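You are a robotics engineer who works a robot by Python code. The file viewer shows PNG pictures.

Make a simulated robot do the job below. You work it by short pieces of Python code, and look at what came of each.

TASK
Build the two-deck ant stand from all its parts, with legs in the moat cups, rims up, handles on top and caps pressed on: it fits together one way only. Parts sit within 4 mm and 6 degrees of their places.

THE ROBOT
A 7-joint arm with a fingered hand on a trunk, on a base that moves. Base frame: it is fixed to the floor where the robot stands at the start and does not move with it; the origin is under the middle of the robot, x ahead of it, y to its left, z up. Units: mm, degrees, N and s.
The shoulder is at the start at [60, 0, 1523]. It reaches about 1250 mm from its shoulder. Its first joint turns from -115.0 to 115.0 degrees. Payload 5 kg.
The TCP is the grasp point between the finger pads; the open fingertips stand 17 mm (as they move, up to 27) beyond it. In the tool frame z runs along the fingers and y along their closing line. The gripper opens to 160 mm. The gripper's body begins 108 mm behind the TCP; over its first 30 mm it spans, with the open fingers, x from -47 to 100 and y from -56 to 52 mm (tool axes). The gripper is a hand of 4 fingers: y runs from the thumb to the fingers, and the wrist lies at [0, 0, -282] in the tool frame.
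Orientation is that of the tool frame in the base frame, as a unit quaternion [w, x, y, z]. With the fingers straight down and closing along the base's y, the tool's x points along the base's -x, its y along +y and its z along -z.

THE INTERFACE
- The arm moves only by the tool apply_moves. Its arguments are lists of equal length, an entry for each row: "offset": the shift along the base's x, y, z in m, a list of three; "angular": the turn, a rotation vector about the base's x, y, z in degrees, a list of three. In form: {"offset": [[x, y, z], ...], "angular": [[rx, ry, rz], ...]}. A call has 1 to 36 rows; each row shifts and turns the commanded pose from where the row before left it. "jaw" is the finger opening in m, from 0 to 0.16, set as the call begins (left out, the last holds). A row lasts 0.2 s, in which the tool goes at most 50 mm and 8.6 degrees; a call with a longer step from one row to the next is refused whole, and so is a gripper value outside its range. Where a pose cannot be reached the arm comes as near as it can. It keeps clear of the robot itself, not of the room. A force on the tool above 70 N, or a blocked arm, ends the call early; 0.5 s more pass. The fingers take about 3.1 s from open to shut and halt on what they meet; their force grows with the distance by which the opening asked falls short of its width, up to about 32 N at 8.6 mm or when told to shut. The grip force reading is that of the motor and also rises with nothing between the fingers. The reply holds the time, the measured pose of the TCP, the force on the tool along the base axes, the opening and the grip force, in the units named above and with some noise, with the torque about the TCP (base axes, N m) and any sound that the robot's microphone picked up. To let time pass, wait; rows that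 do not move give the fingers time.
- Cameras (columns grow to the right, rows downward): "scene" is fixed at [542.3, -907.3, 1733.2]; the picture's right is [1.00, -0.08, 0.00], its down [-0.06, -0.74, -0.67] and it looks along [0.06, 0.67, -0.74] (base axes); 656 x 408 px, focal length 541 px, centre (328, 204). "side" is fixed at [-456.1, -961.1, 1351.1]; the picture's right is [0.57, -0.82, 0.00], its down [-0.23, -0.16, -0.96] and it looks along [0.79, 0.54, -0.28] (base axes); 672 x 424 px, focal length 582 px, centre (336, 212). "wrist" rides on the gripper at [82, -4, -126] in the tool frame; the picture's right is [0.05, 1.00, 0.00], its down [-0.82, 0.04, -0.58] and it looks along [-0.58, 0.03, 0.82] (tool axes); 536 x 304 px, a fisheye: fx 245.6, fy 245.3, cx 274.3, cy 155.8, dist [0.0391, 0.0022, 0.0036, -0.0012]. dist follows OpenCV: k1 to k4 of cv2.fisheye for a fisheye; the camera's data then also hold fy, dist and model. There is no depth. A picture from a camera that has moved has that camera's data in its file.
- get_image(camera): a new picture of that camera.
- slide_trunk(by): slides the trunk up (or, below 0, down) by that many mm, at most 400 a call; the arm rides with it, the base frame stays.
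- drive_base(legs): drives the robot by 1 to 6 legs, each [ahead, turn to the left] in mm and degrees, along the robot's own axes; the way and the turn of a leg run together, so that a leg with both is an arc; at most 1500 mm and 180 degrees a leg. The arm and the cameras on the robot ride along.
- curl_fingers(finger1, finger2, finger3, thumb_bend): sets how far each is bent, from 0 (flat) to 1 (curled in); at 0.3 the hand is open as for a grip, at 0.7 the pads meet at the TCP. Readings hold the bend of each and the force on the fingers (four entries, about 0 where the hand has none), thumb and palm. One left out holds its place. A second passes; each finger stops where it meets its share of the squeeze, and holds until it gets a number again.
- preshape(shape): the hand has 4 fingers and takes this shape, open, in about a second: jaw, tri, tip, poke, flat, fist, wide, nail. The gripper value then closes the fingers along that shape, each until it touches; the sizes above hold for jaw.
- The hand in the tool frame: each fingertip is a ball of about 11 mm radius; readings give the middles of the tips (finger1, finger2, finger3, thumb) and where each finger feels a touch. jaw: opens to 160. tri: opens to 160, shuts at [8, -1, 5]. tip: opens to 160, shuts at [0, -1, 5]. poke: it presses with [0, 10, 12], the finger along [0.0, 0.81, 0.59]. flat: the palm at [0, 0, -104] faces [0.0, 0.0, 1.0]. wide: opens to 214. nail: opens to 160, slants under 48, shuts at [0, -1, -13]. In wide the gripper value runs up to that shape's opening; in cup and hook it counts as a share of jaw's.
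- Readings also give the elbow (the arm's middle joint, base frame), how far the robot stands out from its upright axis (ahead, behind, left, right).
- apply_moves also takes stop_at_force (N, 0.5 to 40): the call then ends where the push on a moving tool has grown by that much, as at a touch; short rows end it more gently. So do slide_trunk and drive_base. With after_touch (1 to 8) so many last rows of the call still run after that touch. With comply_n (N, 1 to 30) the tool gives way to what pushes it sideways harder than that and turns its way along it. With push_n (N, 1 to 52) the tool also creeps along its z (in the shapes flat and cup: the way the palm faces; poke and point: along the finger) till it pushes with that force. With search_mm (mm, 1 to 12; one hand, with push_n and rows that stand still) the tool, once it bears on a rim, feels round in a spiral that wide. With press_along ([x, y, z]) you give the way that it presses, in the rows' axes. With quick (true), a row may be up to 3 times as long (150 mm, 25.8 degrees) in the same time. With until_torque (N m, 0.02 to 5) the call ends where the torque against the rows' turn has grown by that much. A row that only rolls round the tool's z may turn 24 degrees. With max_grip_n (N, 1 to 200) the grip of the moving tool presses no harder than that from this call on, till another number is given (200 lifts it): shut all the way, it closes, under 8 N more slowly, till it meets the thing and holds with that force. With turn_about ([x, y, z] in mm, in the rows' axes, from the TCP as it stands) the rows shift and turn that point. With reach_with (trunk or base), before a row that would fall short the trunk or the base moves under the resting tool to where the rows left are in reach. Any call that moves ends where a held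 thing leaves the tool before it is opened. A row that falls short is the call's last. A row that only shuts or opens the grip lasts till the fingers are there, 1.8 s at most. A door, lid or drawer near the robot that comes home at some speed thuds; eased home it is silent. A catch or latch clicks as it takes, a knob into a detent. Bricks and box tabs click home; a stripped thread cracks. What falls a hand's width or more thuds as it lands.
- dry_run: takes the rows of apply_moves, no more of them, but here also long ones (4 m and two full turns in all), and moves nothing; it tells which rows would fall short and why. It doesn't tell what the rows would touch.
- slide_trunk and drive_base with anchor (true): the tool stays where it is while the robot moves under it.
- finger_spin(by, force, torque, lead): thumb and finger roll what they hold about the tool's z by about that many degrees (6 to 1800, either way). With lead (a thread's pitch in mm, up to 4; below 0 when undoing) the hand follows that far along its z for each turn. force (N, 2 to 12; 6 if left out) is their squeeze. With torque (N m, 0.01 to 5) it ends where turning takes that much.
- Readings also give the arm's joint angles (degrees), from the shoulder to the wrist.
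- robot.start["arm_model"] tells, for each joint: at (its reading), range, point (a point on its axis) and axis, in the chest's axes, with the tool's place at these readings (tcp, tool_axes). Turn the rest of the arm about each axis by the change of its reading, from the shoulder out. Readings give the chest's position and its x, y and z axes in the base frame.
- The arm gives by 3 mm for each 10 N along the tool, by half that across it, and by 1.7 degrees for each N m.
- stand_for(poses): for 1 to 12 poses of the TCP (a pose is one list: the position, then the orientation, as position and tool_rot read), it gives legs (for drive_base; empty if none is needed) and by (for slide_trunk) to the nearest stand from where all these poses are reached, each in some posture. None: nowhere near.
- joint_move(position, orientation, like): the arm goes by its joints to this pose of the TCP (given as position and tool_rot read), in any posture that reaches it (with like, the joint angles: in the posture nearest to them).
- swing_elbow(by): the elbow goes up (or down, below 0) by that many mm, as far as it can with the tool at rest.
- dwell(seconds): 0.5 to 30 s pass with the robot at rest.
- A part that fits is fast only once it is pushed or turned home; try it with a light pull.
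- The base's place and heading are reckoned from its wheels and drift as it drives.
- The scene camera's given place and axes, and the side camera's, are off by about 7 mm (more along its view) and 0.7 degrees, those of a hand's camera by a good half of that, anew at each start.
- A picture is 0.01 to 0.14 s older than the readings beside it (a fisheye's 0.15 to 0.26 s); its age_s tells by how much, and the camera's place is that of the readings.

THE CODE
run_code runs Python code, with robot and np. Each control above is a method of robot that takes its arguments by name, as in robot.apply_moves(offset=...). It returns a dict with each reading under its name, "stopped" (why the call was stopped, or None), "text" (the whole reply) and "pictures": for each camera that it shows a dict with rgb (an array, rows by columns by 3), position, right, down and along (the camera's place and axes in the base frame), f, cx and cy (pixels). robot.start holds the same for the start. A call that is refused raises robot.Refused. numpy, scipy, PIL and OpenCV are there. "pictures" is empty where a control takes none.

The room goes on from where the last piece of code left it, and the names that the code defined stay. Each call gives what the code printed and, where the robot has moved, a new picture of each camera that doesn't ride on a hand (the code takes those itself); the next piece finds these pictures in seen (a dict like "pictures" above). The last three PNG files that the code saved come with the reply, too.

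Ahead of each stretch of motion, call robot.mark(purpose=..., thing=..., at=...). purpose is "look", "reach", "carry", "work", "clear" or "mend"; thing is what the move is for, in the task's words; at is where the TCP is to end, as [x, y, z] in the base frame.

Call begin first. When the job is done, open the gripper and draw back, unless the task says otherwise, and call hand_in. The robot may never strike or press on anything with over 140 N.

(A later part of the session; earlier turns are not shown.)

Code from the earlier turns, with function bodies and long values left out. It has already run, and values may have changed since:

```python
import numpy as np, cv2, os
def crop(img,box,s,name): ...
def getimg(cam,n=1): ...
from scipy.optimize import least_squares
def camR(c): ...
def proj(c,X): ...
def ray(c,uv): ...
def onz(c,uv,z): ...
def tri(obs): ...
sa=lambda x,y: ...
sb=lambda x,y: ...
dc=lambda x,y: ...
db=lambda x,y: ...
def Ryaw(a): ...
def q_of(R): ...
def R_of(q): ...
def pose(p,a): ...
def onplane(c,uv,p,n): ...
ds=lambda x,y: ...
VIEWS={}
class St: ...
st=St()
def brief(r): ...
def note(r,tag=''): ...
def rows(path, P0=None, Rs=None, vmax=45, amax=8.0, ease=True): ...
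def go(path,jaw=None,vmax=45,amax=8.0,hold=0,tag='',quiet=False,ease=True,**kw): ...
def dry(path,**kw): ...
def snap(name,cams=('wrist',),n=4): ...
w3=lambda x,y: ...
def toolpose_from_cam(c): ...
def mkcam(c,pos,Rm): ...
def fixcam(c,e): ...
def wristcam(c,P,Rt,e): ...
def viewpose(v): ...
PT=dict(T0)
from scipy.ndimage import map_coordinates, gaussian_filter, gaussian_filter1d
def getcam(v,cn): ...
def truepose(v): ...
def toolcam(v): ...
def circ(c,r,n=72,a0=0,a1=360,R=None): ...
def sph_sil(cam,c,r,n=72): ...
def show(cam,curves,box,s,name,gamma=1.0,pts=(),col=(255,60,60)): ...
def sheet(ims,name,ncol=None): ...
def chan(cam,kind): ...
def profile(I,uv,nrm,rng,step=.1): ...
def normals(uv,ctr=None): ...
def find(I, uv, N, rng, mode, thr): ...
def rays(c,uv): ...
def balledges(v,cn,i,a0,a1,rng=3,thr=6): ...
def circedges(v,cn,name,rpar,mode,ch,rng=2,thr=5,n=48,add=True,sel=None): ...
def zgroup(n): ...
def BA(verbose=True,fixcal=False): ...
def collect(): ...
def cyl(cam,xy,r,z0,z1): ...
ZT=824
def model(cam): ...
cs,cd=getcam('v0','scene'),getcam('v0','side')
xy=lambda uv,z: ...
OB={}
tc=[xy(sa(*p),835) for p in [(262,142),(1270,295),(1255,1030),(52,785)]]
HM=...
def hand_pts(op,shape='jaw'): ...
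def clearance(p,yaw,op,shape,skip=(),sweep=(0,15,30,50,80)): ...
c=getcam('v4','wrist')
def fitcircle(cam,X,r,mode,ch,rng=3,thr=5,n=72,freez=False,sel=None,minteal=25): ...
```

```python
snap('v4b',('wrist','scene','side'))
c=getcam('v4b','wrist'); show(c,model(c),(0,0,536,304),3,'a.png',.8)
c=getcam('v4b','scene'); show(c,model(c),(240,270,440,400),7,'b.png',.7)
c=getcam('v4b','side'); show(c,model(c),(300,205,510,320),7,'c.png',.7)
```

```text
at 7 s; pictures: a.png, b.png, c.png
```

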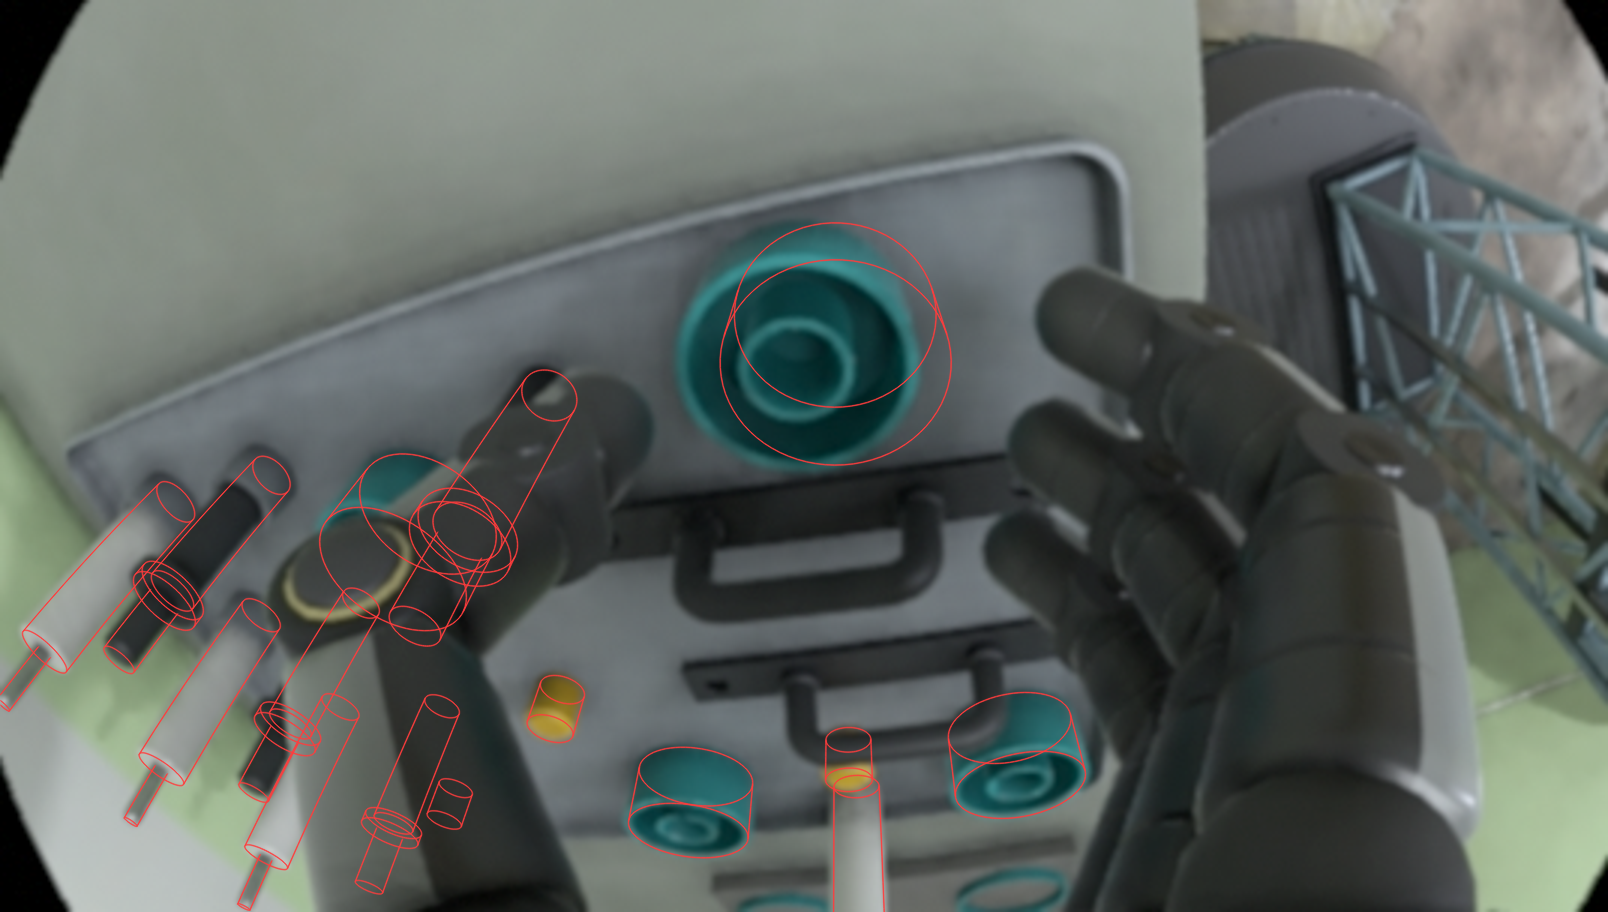

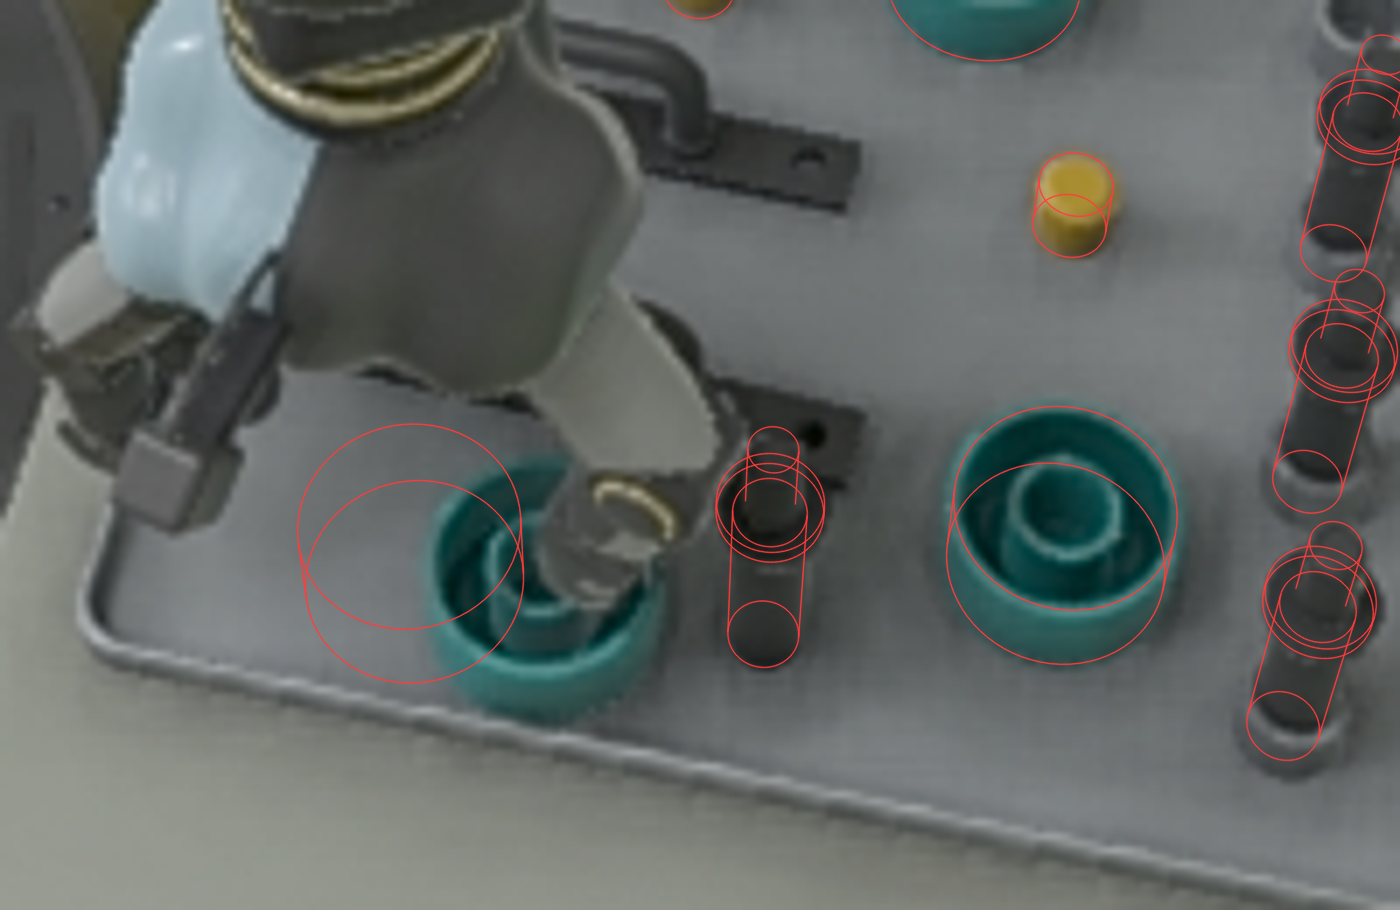

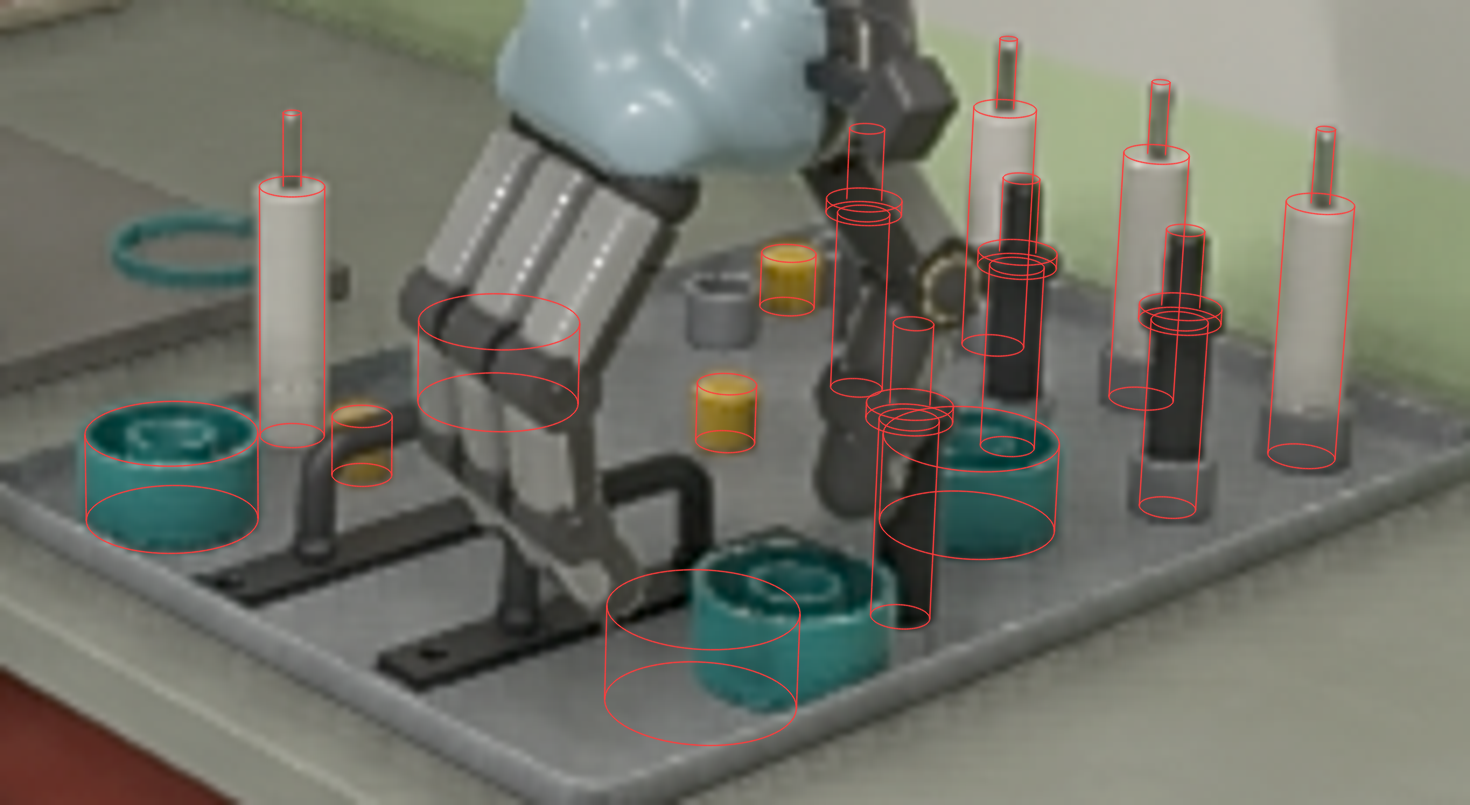

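```python
r=robot.dwell(seconds=0.5); note(r); brief(r)
snap('v5',('wrist','scene','side'))
c=getcam('v5','scene'); X=onz(c,(240+547/7,270+563/7),853.9); print(X)
f1=fitcircle(c,X,26.2,1,'gb',rng=2); print(f1[:4])
cw=getcam('v5','wrist'); f2=fitcircle(cw,f1[0],26.4,1,'gb',rng=3); print(f2[:4])
print(toolpose_from_cam(VIEWS['v5']['wrist'])[0])
PT['cupC2']=f1[0]
show(cw,model(cw)+cyl(cw,f1[0],29,ZT,854),(0,0,536,304),3,'a.png',.8,f2[4])
OB['cupC']=[(f1[0][:2],29,ZT,854)]
for sh in['jaw','tip']:
  for op in (70,66):
    print(sh,op,[(y,)+tuple(clearance([*f1[0][:2],854],y,op,sh,['cupC','tray'])) for y in range(-180,180,10)])
```

```text
stopped: None | time_s: 8.0 | position: [526.3, -453.5, 889.0] | tool_rot: [0.0, -0.484, 0.875, -0.002] | contact_force: [-0.7, -0.4, -0.7] | moment: [-0.02, -0.02, -0.03] | width: 74.8 | grasp_force: 0.1 | finger forces: [0.0, 0.1, 0.0, 0.0, 0.0, 0.0] | fingertips: [[29.9, 48.1, 6.6], [0.3, 48.5, 6.2], [-29.8, 48.1, 6.3], [-0.3, -49.3, 4.2]] | joint angles: [80.4, 67.0, 32.8, 111.2, 99.4, -30.3, 45.0]
  >> mean force: [0.25, 0.01, -0.19]
[ 558.92 -466.51  853.9 ]
(array([ 557.69, -466.51,  853.9 ]), np.float64(26.52), 49, 0.17)
(array([ 556.93, -467.34,  853.9 ]), np.float64(26.41), 59, 0.08)
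[ 526.02 -453.88  889.11]
jaw 70 [(-180, -1.8, 'h2'), (-170, 1.8, 'h2'), (-160, 2.8, 'legF'), (-150, -6.7, 'legF'), (-140, -11.5, 'legF'), (-130, -12.0, 'legF'), (-120, -12.0, 'legF'), (-110, -12.1, 'legF'), (-100, -12.2, 'legF'), (-90, -12.2, 'legF'), (-80, -11.8, 'legF'), (-70, -12.0, 'legF'), (-60, -12.0, 'h2'), (-50, -12.0, 'h2'), (-40, -12.0, 'h2'), (-30, -12.0, 'h2'), (-20, -12.0, 'h2'), (-10, -12.0, 'h2'), (0, -12.0, 'h2'), (10, -12.0, 'h2'), (20, -12.0, 'h2'), (30, -12.0, 'h2'), (40, -8.4, 'h2'), (50, -1.4, 'h2'), (60, -7.6, 'legF'), (70, -15.0, 'legF'), (80, -16.1, 'legF'), (90, -15.0, 'legF'), (100, -9.6, 'legF'), (110, -0.0, 'legF'), (120, 9.1, 'legF'), (130, 3.3, 'h2'), (140, -1.6, 'h2'), (150, -3.9, 'h2'), (160, -4.6, 'h2'), (170, -4.1, 'h2')]
jaw 66 [(-180, -0.4, 'h2'), (-170, 2.9, 'h2'), (-160, 1.4, 'legF'), (-150, -7.9, 'legF'), (-140, -11.5, 'legF'), (-130, -12.1, 'legF'), (-120, -12.1, 'legF'), (-110, -12.2, 'legF'), (-100, -12.2, 'legF'), (-90, -12.2, 'legF'), (-80, -11.8, 'legF'), (-70, -12.1, 'legF'), (-60, -12.0, 'h2'), (-50, -12.0, 'h2'), (-40, -12.0, 'h2'), (-30, -12.0, 'h2'), (-20, -11.2, 'h2'), (-10, -12.0, 'h2'), (0, -12.0, 'h2'), (10, -12.0, 'h2'), (20, -12.0, 'h2'), (30, -12.0, 'h2'), (40, -7.8, 'h2'), (50, -0.8, 'h2'), (60, -7.8, 'legF'), (70, -15.0, 'legF'), (80, -16.5, 'legF'), (90, -15.0, 'legF'), (100, -9.7, 'legF'), (110, -0.3, 'legF'), (120, 8.8, 'legF'), (130, 4.2, 'h2'), (140, -0.2, 'h2'), (150, -2.5, 'h2'), (160, -3.2, 'h2'), (170, -2.7, 'h2')]
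tip 70 [(-180, -1.8, 'h2'), (-170, 1.8, 'h2'), (-160, 6.8, 'h2'), (-150, 12.9, 'h2'), (-140, 12.9, 'legF'), (-130, 4.6, 'legF'), (-120, -4.4, 'legF'), (-110, -12.1, 'legF'), (-100, -12.2, 'legF'), (-90, -12.2, 'legF'), (-80, -6.3, 'legF'), (-70, 2.0, 'cupD'), (-60, 2.4, 'cupD'), (-50, 0.2, 'h2'), (-40, -8.5, 'h2'), (-30, -11.2, 'h2'), (-20, -12.0, 'h2'), (-10, -11.5, 'h2'), (0, -9.0, 'h2'), (10, -5.0, 'h2'), (20, 0.7, 'h2'), (30, 8.0, 'h2'), (40, 10.9, 'legF'), (50, 1.9, 'legF'), (60, -7.6, 'legF'), (70, -15.0, 'legF'), (80, -16.1, 'legF'), (90, -15.0, 'legF'), (100, -9.6, 'legF'), (110, -0.0, 'legF'), (120, 9.1, 'legF'), (130, 3.3, 'h2'), (140, -1.6, 'h2'), (150, -3.9, 'h2'), (160, -4.6, 'h2'), (170, -4.1, 'h2')]
tip 66 [(-180, -0.4, 'h2'), (-170, 2.9, 'h2'), (-160, 7.8, 'h2'), (-150, 13.8, 'h2'), (-140, 12.7, 'legF'), (-130, 4.5, 'legF'), (-120, -4.5, 'legF'), (-110, -12.2, 'legF'), (-100, -12.2, 'legF'), (-90, -12.2, 'legF'), (-80, -6.5, 'legF'), (-70, 2.0, 'cupD'), (-60, 2.4, 'cupD'), (-50, 0.6, 'h2'), (-40, -7.1, 'h2'), (-30, -9.6, 'h2'), (-20, -10.7, 'h2'), (-10, -10.0, 'h2'), (0, -7.5, 'h2'), (10, -4.0, 'h2'), (20, 1.8, 'h2'), (30, 8.9, 'h2'), (40, 10.6, 'legF'), (50, 1.7, 'legF'), (60, -7.8, 'legF'), (70, -15.0, 'legF'), (80, -16.5, 'legF'), (90, -15.0, 'legF'), (100, -9.7, 'legF'), (110, -0.3, 'legF'), (120, 8.8, 'legF'), (130, 4.2, 'h2'), (140, -0.2, 'h2'), (150, -2.5, 'h2'), (160, -3.2, 'h2'), (170, -2.7, 'h2')]
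at 8 s; pictures: scene, side, a.png
```

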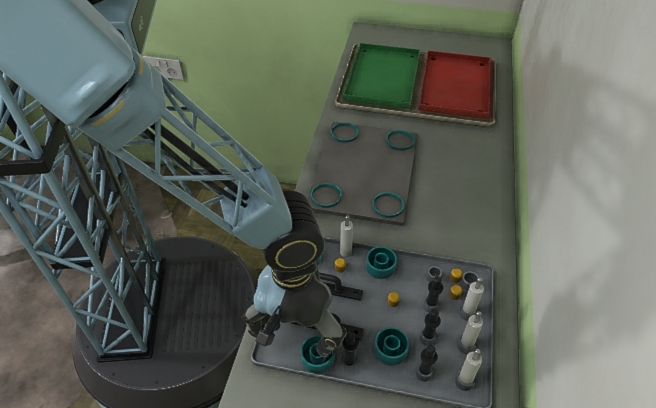

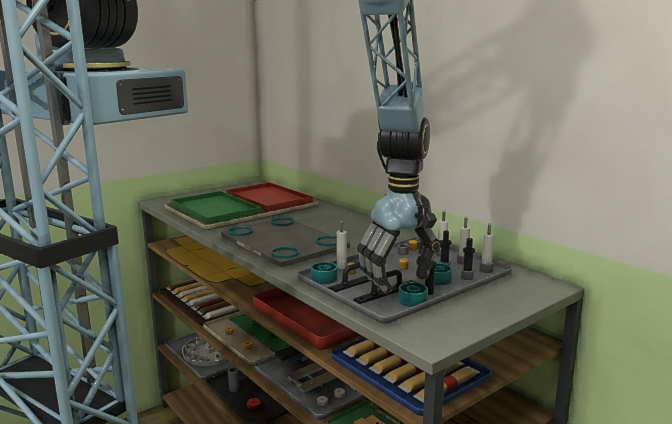

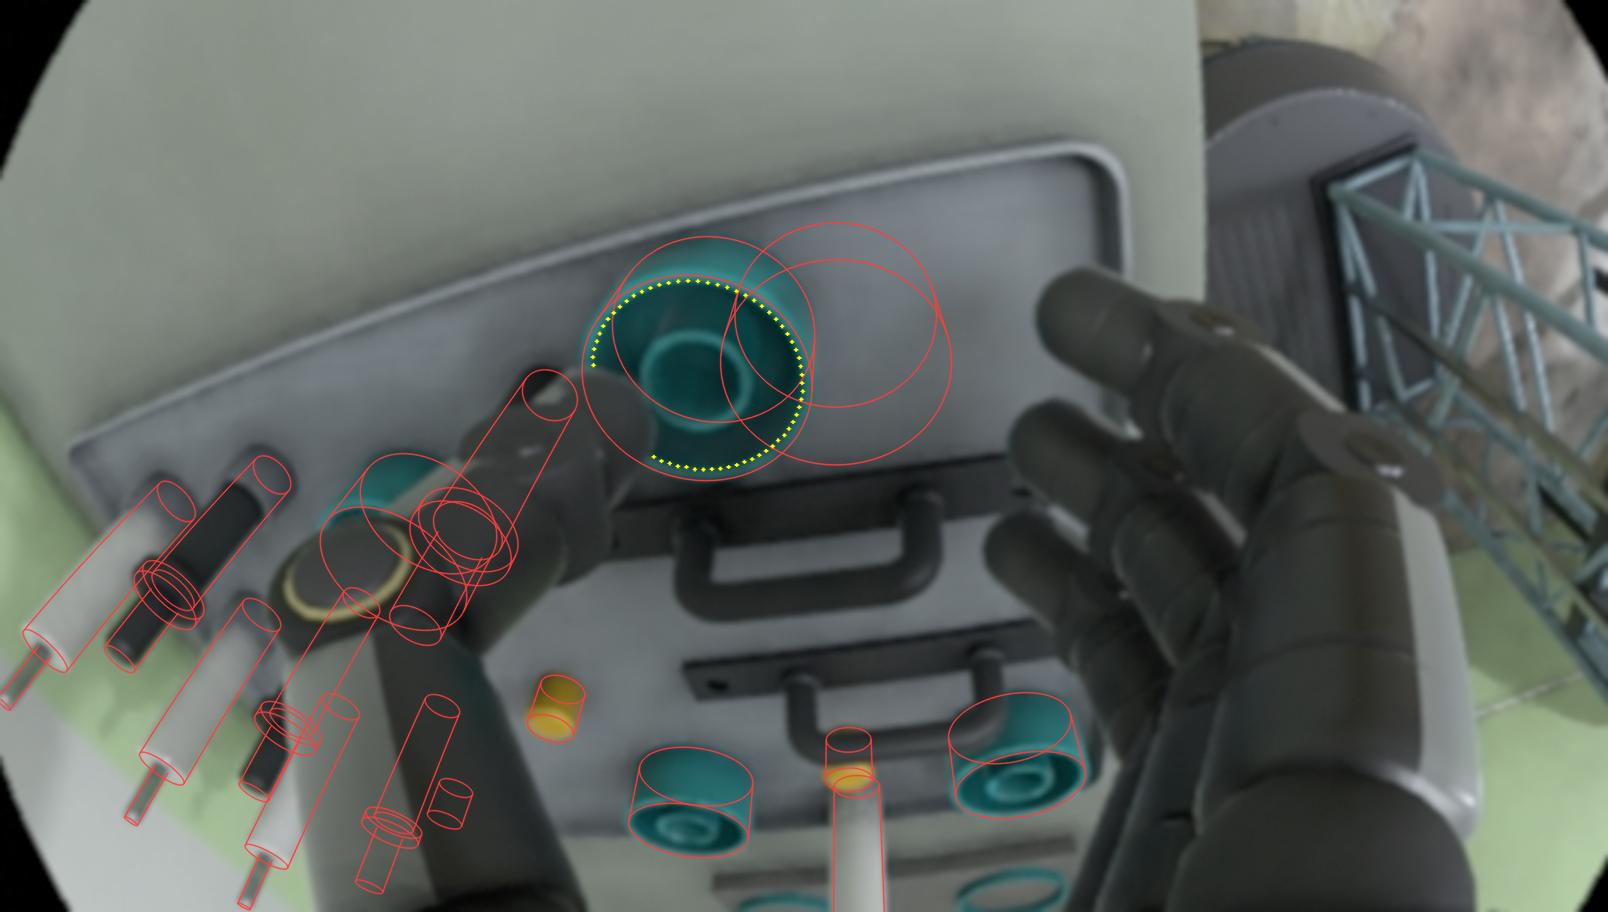

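```python
cC=np.array([557.1,-467.1])
for op in (160,120,90,70): print(op,[(y,)+clearance([*cC,853],y,op,'tip',['cupC']) for y in (30,35,38,42)])
robot.mark(purpose='reach',thing='moat cup',at=[557,-467,853])
r=go([((535,-457,905),Ryaw(52)),((*cC,905),Ryaw(36))],vmax=25)
r=robot.preshape(shape='tip'); note(r); brief(r); print(r['bend'])
snap('v6',('wrist','scene','side'))
cw=getcam('v6','wrist'); f2=fitcircle(cw,[*cC,853.9],26.4,1,'gb',rng=3); print(f2[:4])
show(cw,cyl(cw,f2[0],29,ZT,854),(0,0,536,304),3,'a.png',.8)
c=getcam('v6','side'); show(c,[],(310,170,490,320),7,'b.png',.7)
```

```text
160 [(30, 0.4, 'h2'), (35, 6.9, 'h2'), (38, 8.0, 'h2'), (42, 5.6, 'tray')]
120 [(30, 1.0, 'h2'), (35, 3.7, 'tray'), (38, 2.5, 'tray'), (42, 1.8, 'tray')]
90 [(30, 1.7, 'tray'), (35, 1.6, 'tray'), (38, 1.7, 'tray'), (42, 2.3, 'tray')]
70 [(30, 1.6, 'tray'), (35, 2.4, 'tray'), (38, 3.2, 'tray'), (42, 4.5, 'tray')]
cmd [ 557.1 -467.1  905. ] stopped: None | time_s: 9.2 | position: [556.2, -464.6, 906.4] | tool_rot: [0.0, -0.309, 0.951, 0.0] | contact_force: [-0.3, 0.4, 1.0] | moment: [-0.01, 0.05, 0.01] | width: 74.8 | grasp_force: 0.1 | finger forces: [0.0, 0.0, 0.1, 0.1, 0.0, 0.0] | fingertips: [[29.9, 48.1, 6.6], [0.3, 48.5, 6.2], [-29.8, 48.1, 6.3], [-0.3, -49.3, 4.2]] | joint angles: [78.7, 66.5, 34.2, 107.6, 106.3, -32.5, 61.4]
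  >> joints allow a turn about the tool's z of: [150.0, -230.0]
stopped: None | time_s: 10.1 | position: [556.2, -465.0, 906.2] | tool_rot: [-0.001, -0.31, 0.951, 0.001] | contact_force: [0.3, 0.5, -0.9] | moment: [-0.02, -0.02, 0.02] | width: 160.1 | grasp_force: 0.1 | finger forces: [0.0, 0.1, 0.0, 0.0, 0.0, 0.0] | fingertips: [[30.4, 118.7, -9.8], [-0.1, 88.4, 6.2], [-29.5, 118.7, -9.5], [0.5, -90.8, 5.6]] | joint angles: [78.7, 66.5, 34.1, 107.6, 106.3, -32.5, 61.2]
[0.06, 0.3, 0.05, 0.31]
(array([ 557.64, -465.8 ,  853.9 ]), np.float64(26.62), 73, 0.07)
at 10 s; pictures: scene, side, a.png, b.png
```

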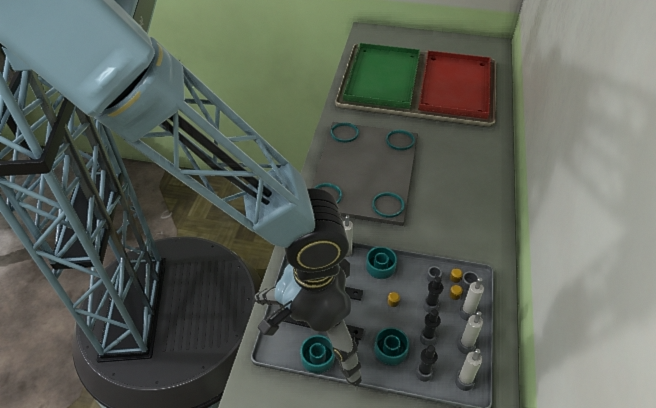

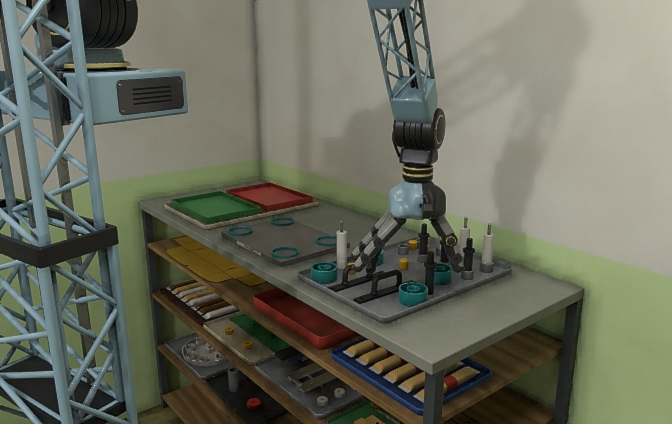

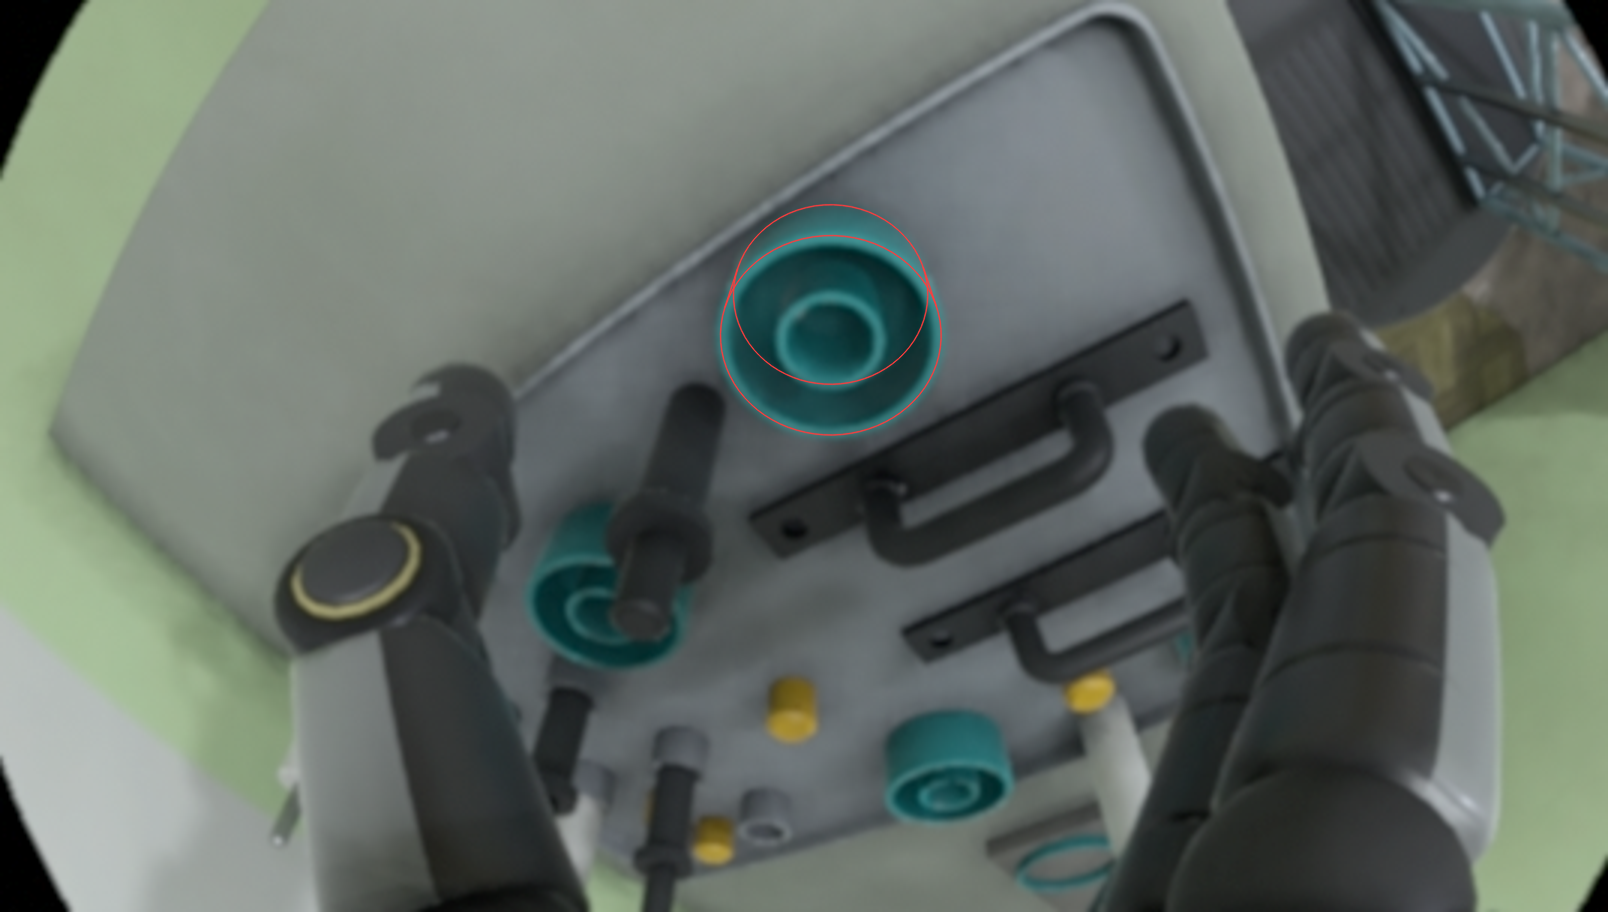

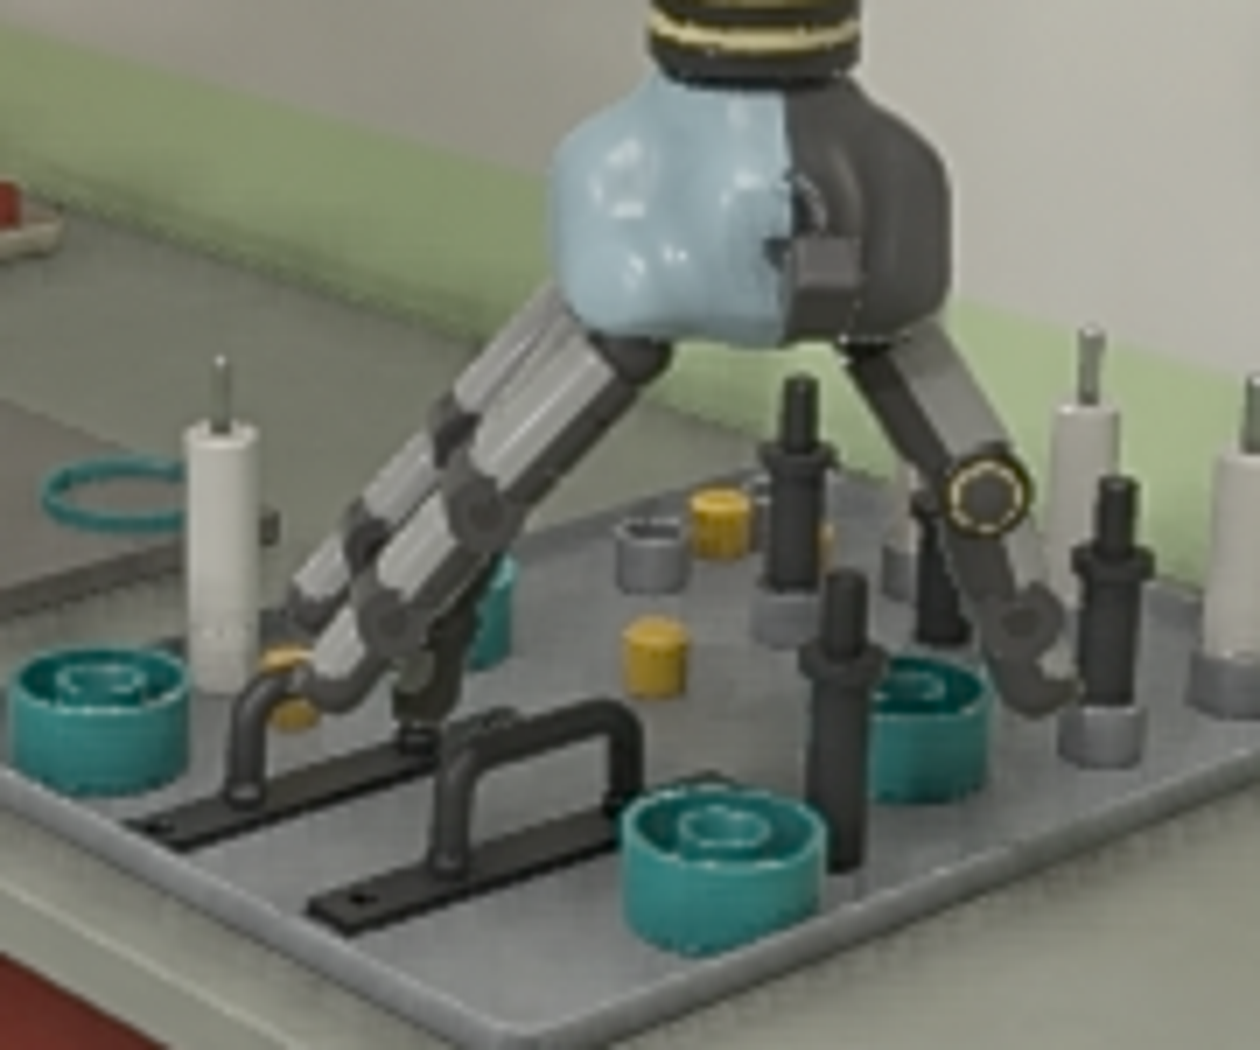

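```python
r=go([((557.2,-466.8,854),Ryaw(37))],jaw=76,vmax=6.5)
snap('v7',('wrist','scene','side'))
cw=getcam('v7','wrist'); f2=fitcircle(cw,[*cC,853.9],26.6,1,'gb',rng=3); print(f2[:4])
P,Rt=truepose('v7'); print(P,'in tool',Rt.inv().apply(f2[0]-P))
show(cw,cyl(cw,f2[0],29,ZT,854),(0,0,536,304),3,'a.png',.8)
c=getcam('v7','side'); show(c,[],(310,190,490,330),7,'b.png',.7)
```

```text
cmd [ 557.2 -466.8  854. ] stopped: None | time_s: 12.5 | position: [557.3, -466.7, 854.9] | tool_rot: [-0.001, -0.318, 0.948, 0.002] | contact_force: [0.2, -0.1, 0.1] | moment: [0.04, -0.03, 0.01] | width: 76.9 | grasp_force: 0.1 | finger forces: [0.1, 0.0, 0.0, 0.1, 0.0, 0.0] | fingertips: [[30.2, 125.3, -15.1], [0.4, 48.2, 5.9], [-29.8, 121.5, -12.4], [0.2, -52.2, 4.2]] | joint angles: [76.6, 71.1, 31.1, 104.5, 103.1, -30.1, 62.4]
  >> joints allow a turn about the tool's z of: [150.0, -230.0]
(array([ 556.67, -466.45,  853.9 ]), np.float64(26.24), 73, 0.06)
[ 557.53 -465.97  854.67] in tool [0.97 0.12 0.77]
at 12 s; pictures: scene, side, a.png, b.png
```

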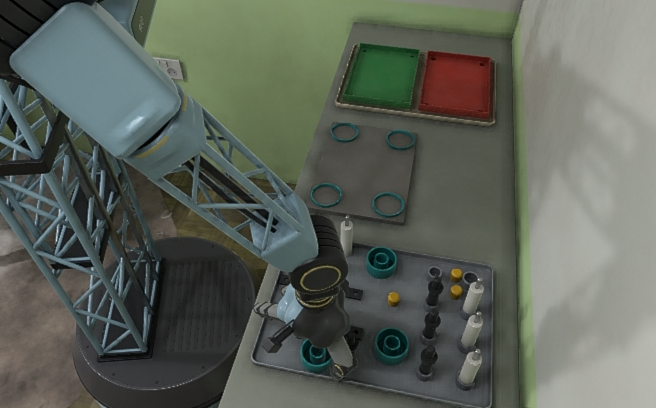

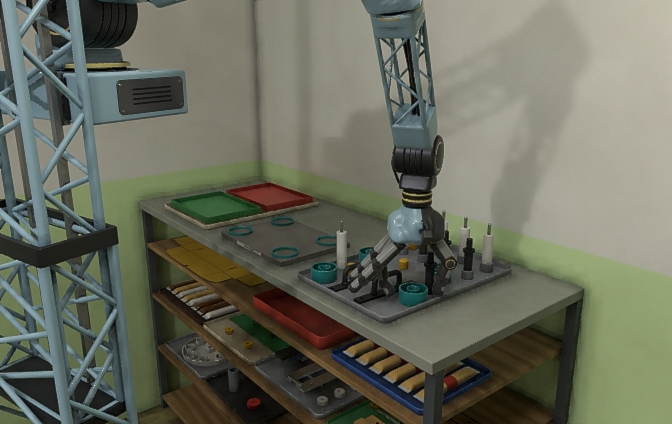

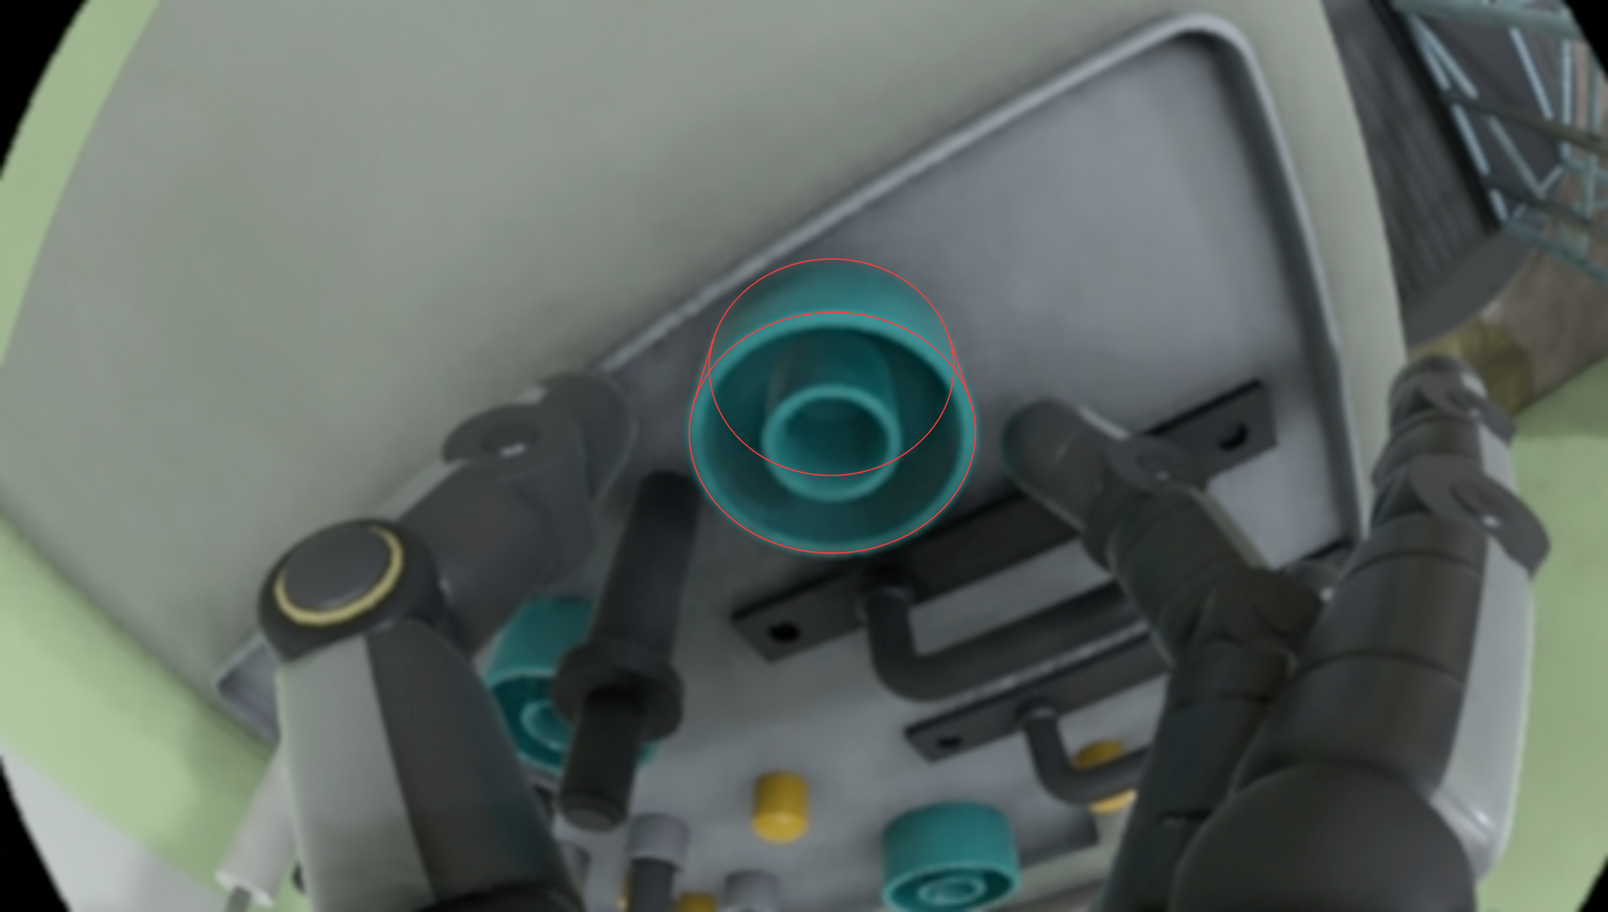

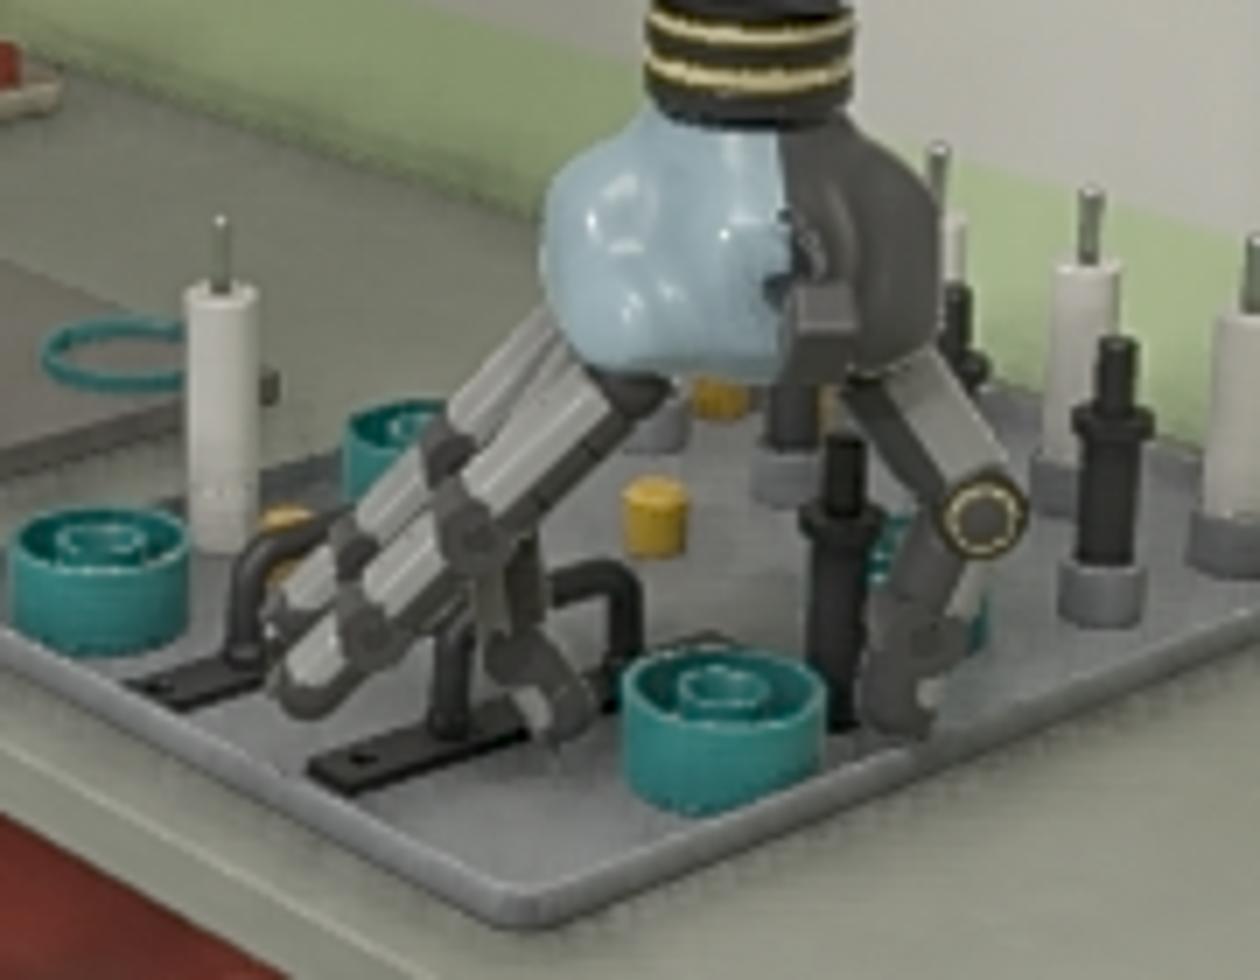

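```python
r=go([((556.8,-467.0,850.5),None)],jaw=66,vmax=2)
def grip(jaw=0,n=None,tag='grip'):
    kw={} if n is None else dict(max_grip_n=n)
    r=robot.apply_moves(offset=[[0,0,0]],angular=[[0,0,0]],jaw=jaw/1000,**kw); note(r,tag); brief(r); return r
r=grip(0,14)
snap('v8',('wrist','scene','side'))
cw=getcam('v8','wrist'); f2=fitcircle(cw,[*cC,853.9],26.4,1,'gb',rng=3); print(f2[:4])
P,Rt=truepose('v8'); print(P,'in tool',Rt.inv().apply(f2[0]-P))
show(cw,cyl(cw,f2[0],29,ZT,854),(0,0,536,304),3,'a.png',.8)
```

```text
cmd [ 556.8 -467.   850.5] stopped: None | time_s: 13.3 | position: [558.3, -468.0, 852.7] | tool_rot: [0.001, -0.317, 0.948, -0.004] | contact_force: [2.0, -2.1, 4.8] | moment: [-0.28, -0.25, 0.01] | width: 61.6 | grasp_force: 0.1 | finger forces: [0.0, 0.1, 0.0, 0.0, 5.8, 0.0] | fingertips: [[30.1, 122.7, -13.8], [0.0, 36.7, 5.1], [-30.0, 119.6, -10.0], [-0.3, -46.9, 3.7]] | joint angles: [76.3, 71.0, 30.7, 104.5, 102.1, -29.4, 63.5]
  >> touch: [-, -, -, [2.7, -52.8, 18.4]]
  >> joints allow a turn about the tool's z of: [150.0, -230.0]
stopped: None | time_s: 14.3 | position: [558.2, -468.0, 852.6] | tool_rot: [0.001, -0.317, 0.948, -0.004] | contact_force: [1.1, -1.6, 5.3] | moment: [-0.25, -0.16, -0.01] | width: 55.2 | grasp_force: 14.0 | finger forces: [0.0, 11.9, 0.1, 0.1, 17.5, 0.1] | fingertips: [[30.6, 111.4, -4.5], [-0.1, 32.8, 5.2], [-29.9, 109.1, -1.5], [1.1, -44.2, 4.6]] | joint angles: [76.2, 71.0, 30.6, 104.5, 102.1, -29.4, 63.5]
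  >> mean force: [1.08, -1.01, 5.94]
  >> touch: [-, [0.2, 24.8, 6.1], -, [1.0, -39.1, 7.9]]
  >> joints allow a turn about the tool's z of: [150.0, -230.0]
(array([ 560.89, -471.9 ,  853.9 ]), np.float64(26.54), 68, 0.12)
[ 558.48 -468.38  852.57] in tool [ 0.21 -4.27 -1.29]
at 14 s; pictures: scene, side, a.png
```

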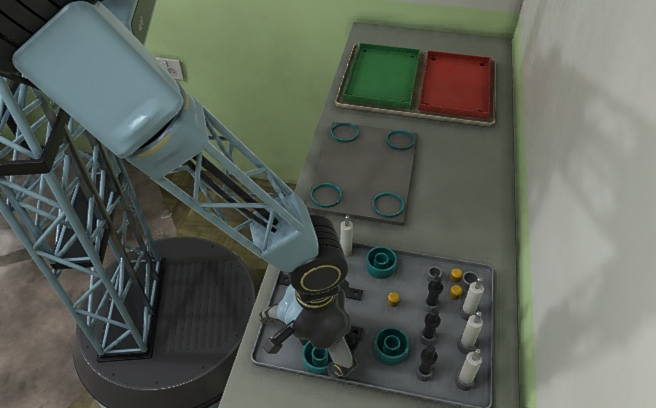

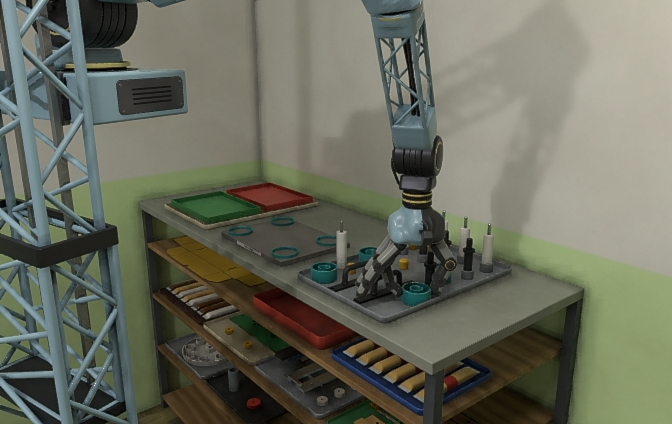

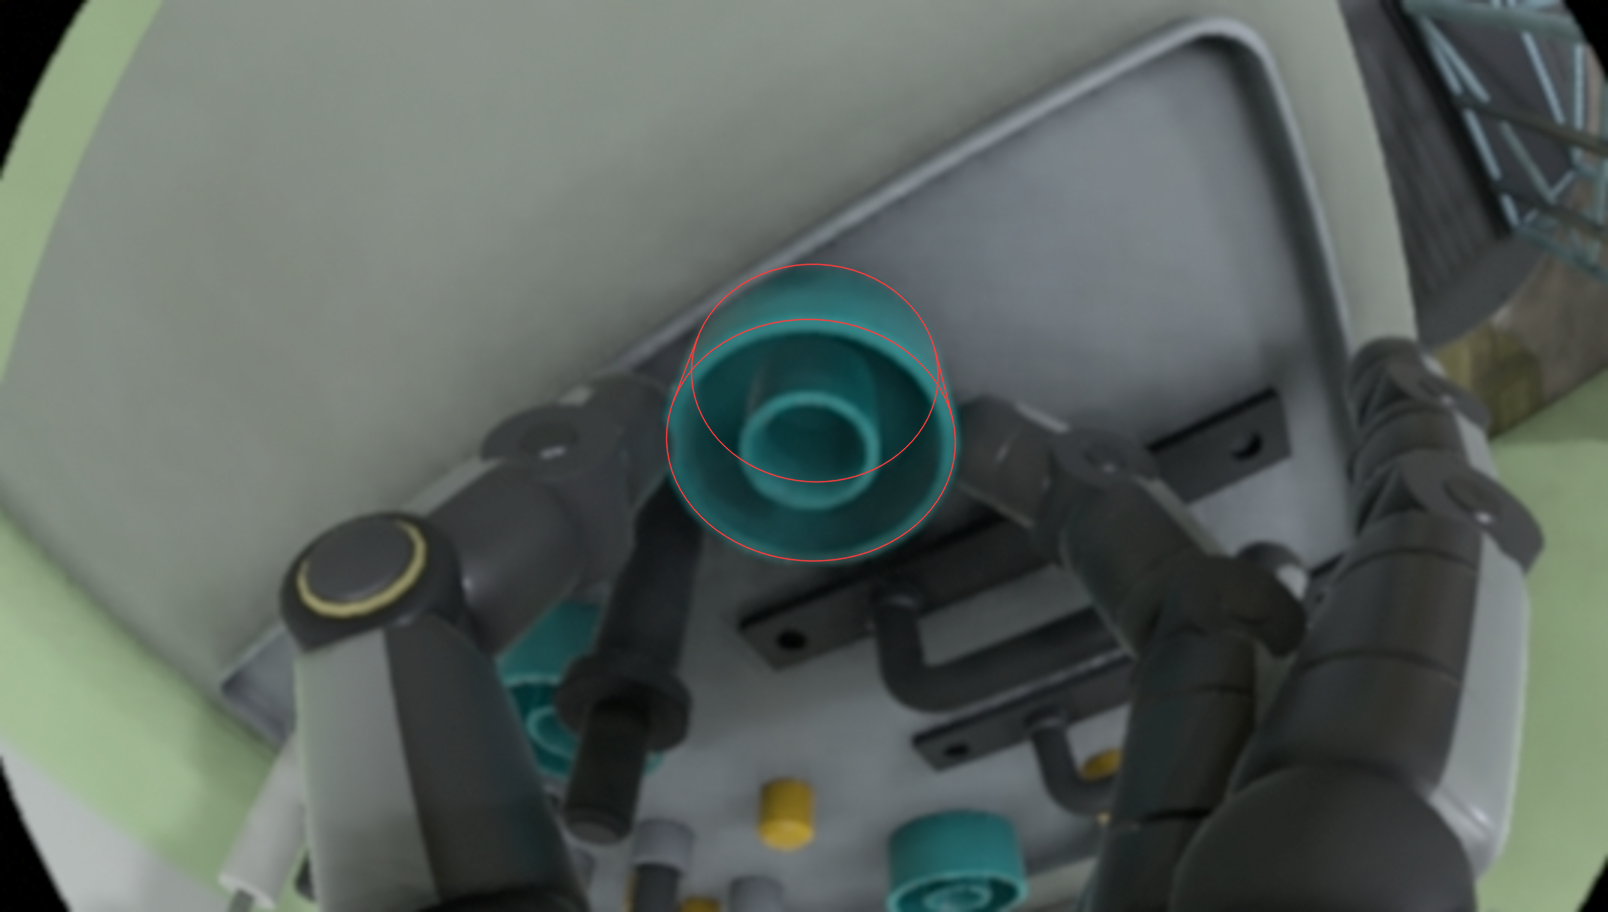

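```python
st.P=np.array([556.8,-467.0,850.5])
tgt=np.array([600.8,-86.5,0])+Ryaw(37).apply([0,4,0])
robot.mark(purpose='carry',thing='moat cup',at=[float(tgt[0]),float(tgt[1]),863])
r=go([((556.8,-467,940),None),((559,-440,975),None),((565,-390,988),None),((590,-170,988),None),((*tgt[:2],950),None)],hold=1)
snap('v9',('wrist','scene','side'))
cw=getcam('v9','wrist'); ct=toolcam('v9')
def ringcurves(): return [circ(PT['ring'+k],31.7) for k in('NR','FR','NL','FL')]
def heldcup(v,guess=(0,-3,-1.3),r=26.45):
    ct=toolcam(v)
    # tool frame seen with z up, so that the rim is a level circle
    F=np.diag([-1.,1,-1]); c=mkcam(ct,F@ct['position'],camR(ct)@F)
    f=fitcircle(c,F@np.array(guess),r,1,'gb',rng=4); g=fitcircle(c,f[0],r,1,'gb',rng=2,freez=True); b=fitcircle(c,f[0],10.9,1,'gb',rng=2)
    print('held: rim',F@f[0],f[1:4],'free z',F@g[0],'boss',F@b[0],b[1:4]); return F@f[0]
h=heldcup('v9')
P,Rt=truepose('v9')
show(cw,ringcurves()+[circ(P+Rt.apply(h),29),circ(P+Rt.apply(h+[0,0,30]),29)],(0,0,536,304),3,'a.png',.8)
```

```text
cmd [598.39 -83.31 950.  ] stopped: None | time_s: 17.6 | position: [597.6, -84.5, 950.3] | tool_rot: [0.0, -0.317, 0.949, 0.001] | contact_force: [0.3, -0.7, 0.4] | moment: [-0.03, -0.01, -0.02] | width: 54.4 | grasp_force: 13.8 | finger forces: [0.0, 12.6, 0.0, 0.1, 12.5, 0.1] | fingertips: [[30.2, 95.3, 4.0], [0.7, 33.2, 5.9], [-30.1, 105.5, 0.9], [0.0, -42.1, 3.9]] | joint angles: [46.7, 59.5, 37.3, 133.5, 78.9, -32.0, 130.5]
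  >> touch: [-, [1.4, 26.3, 6.1], -, [-1.3, -33.4, 4.5]]
  >> joints allow a turn about the tool's z of: [50.0, -360.0]
held: rim [ 0.1  -3.55 -1.3 ] (np.float64(26.45), 70, 0.06) free z [ 0.11 -3.56 -1.31] boss [-0.11 -3.62 -1.3 ] (np.float64(11.44), 73, 0.06)
at 18 s; pictures: scene, side, a.png
```

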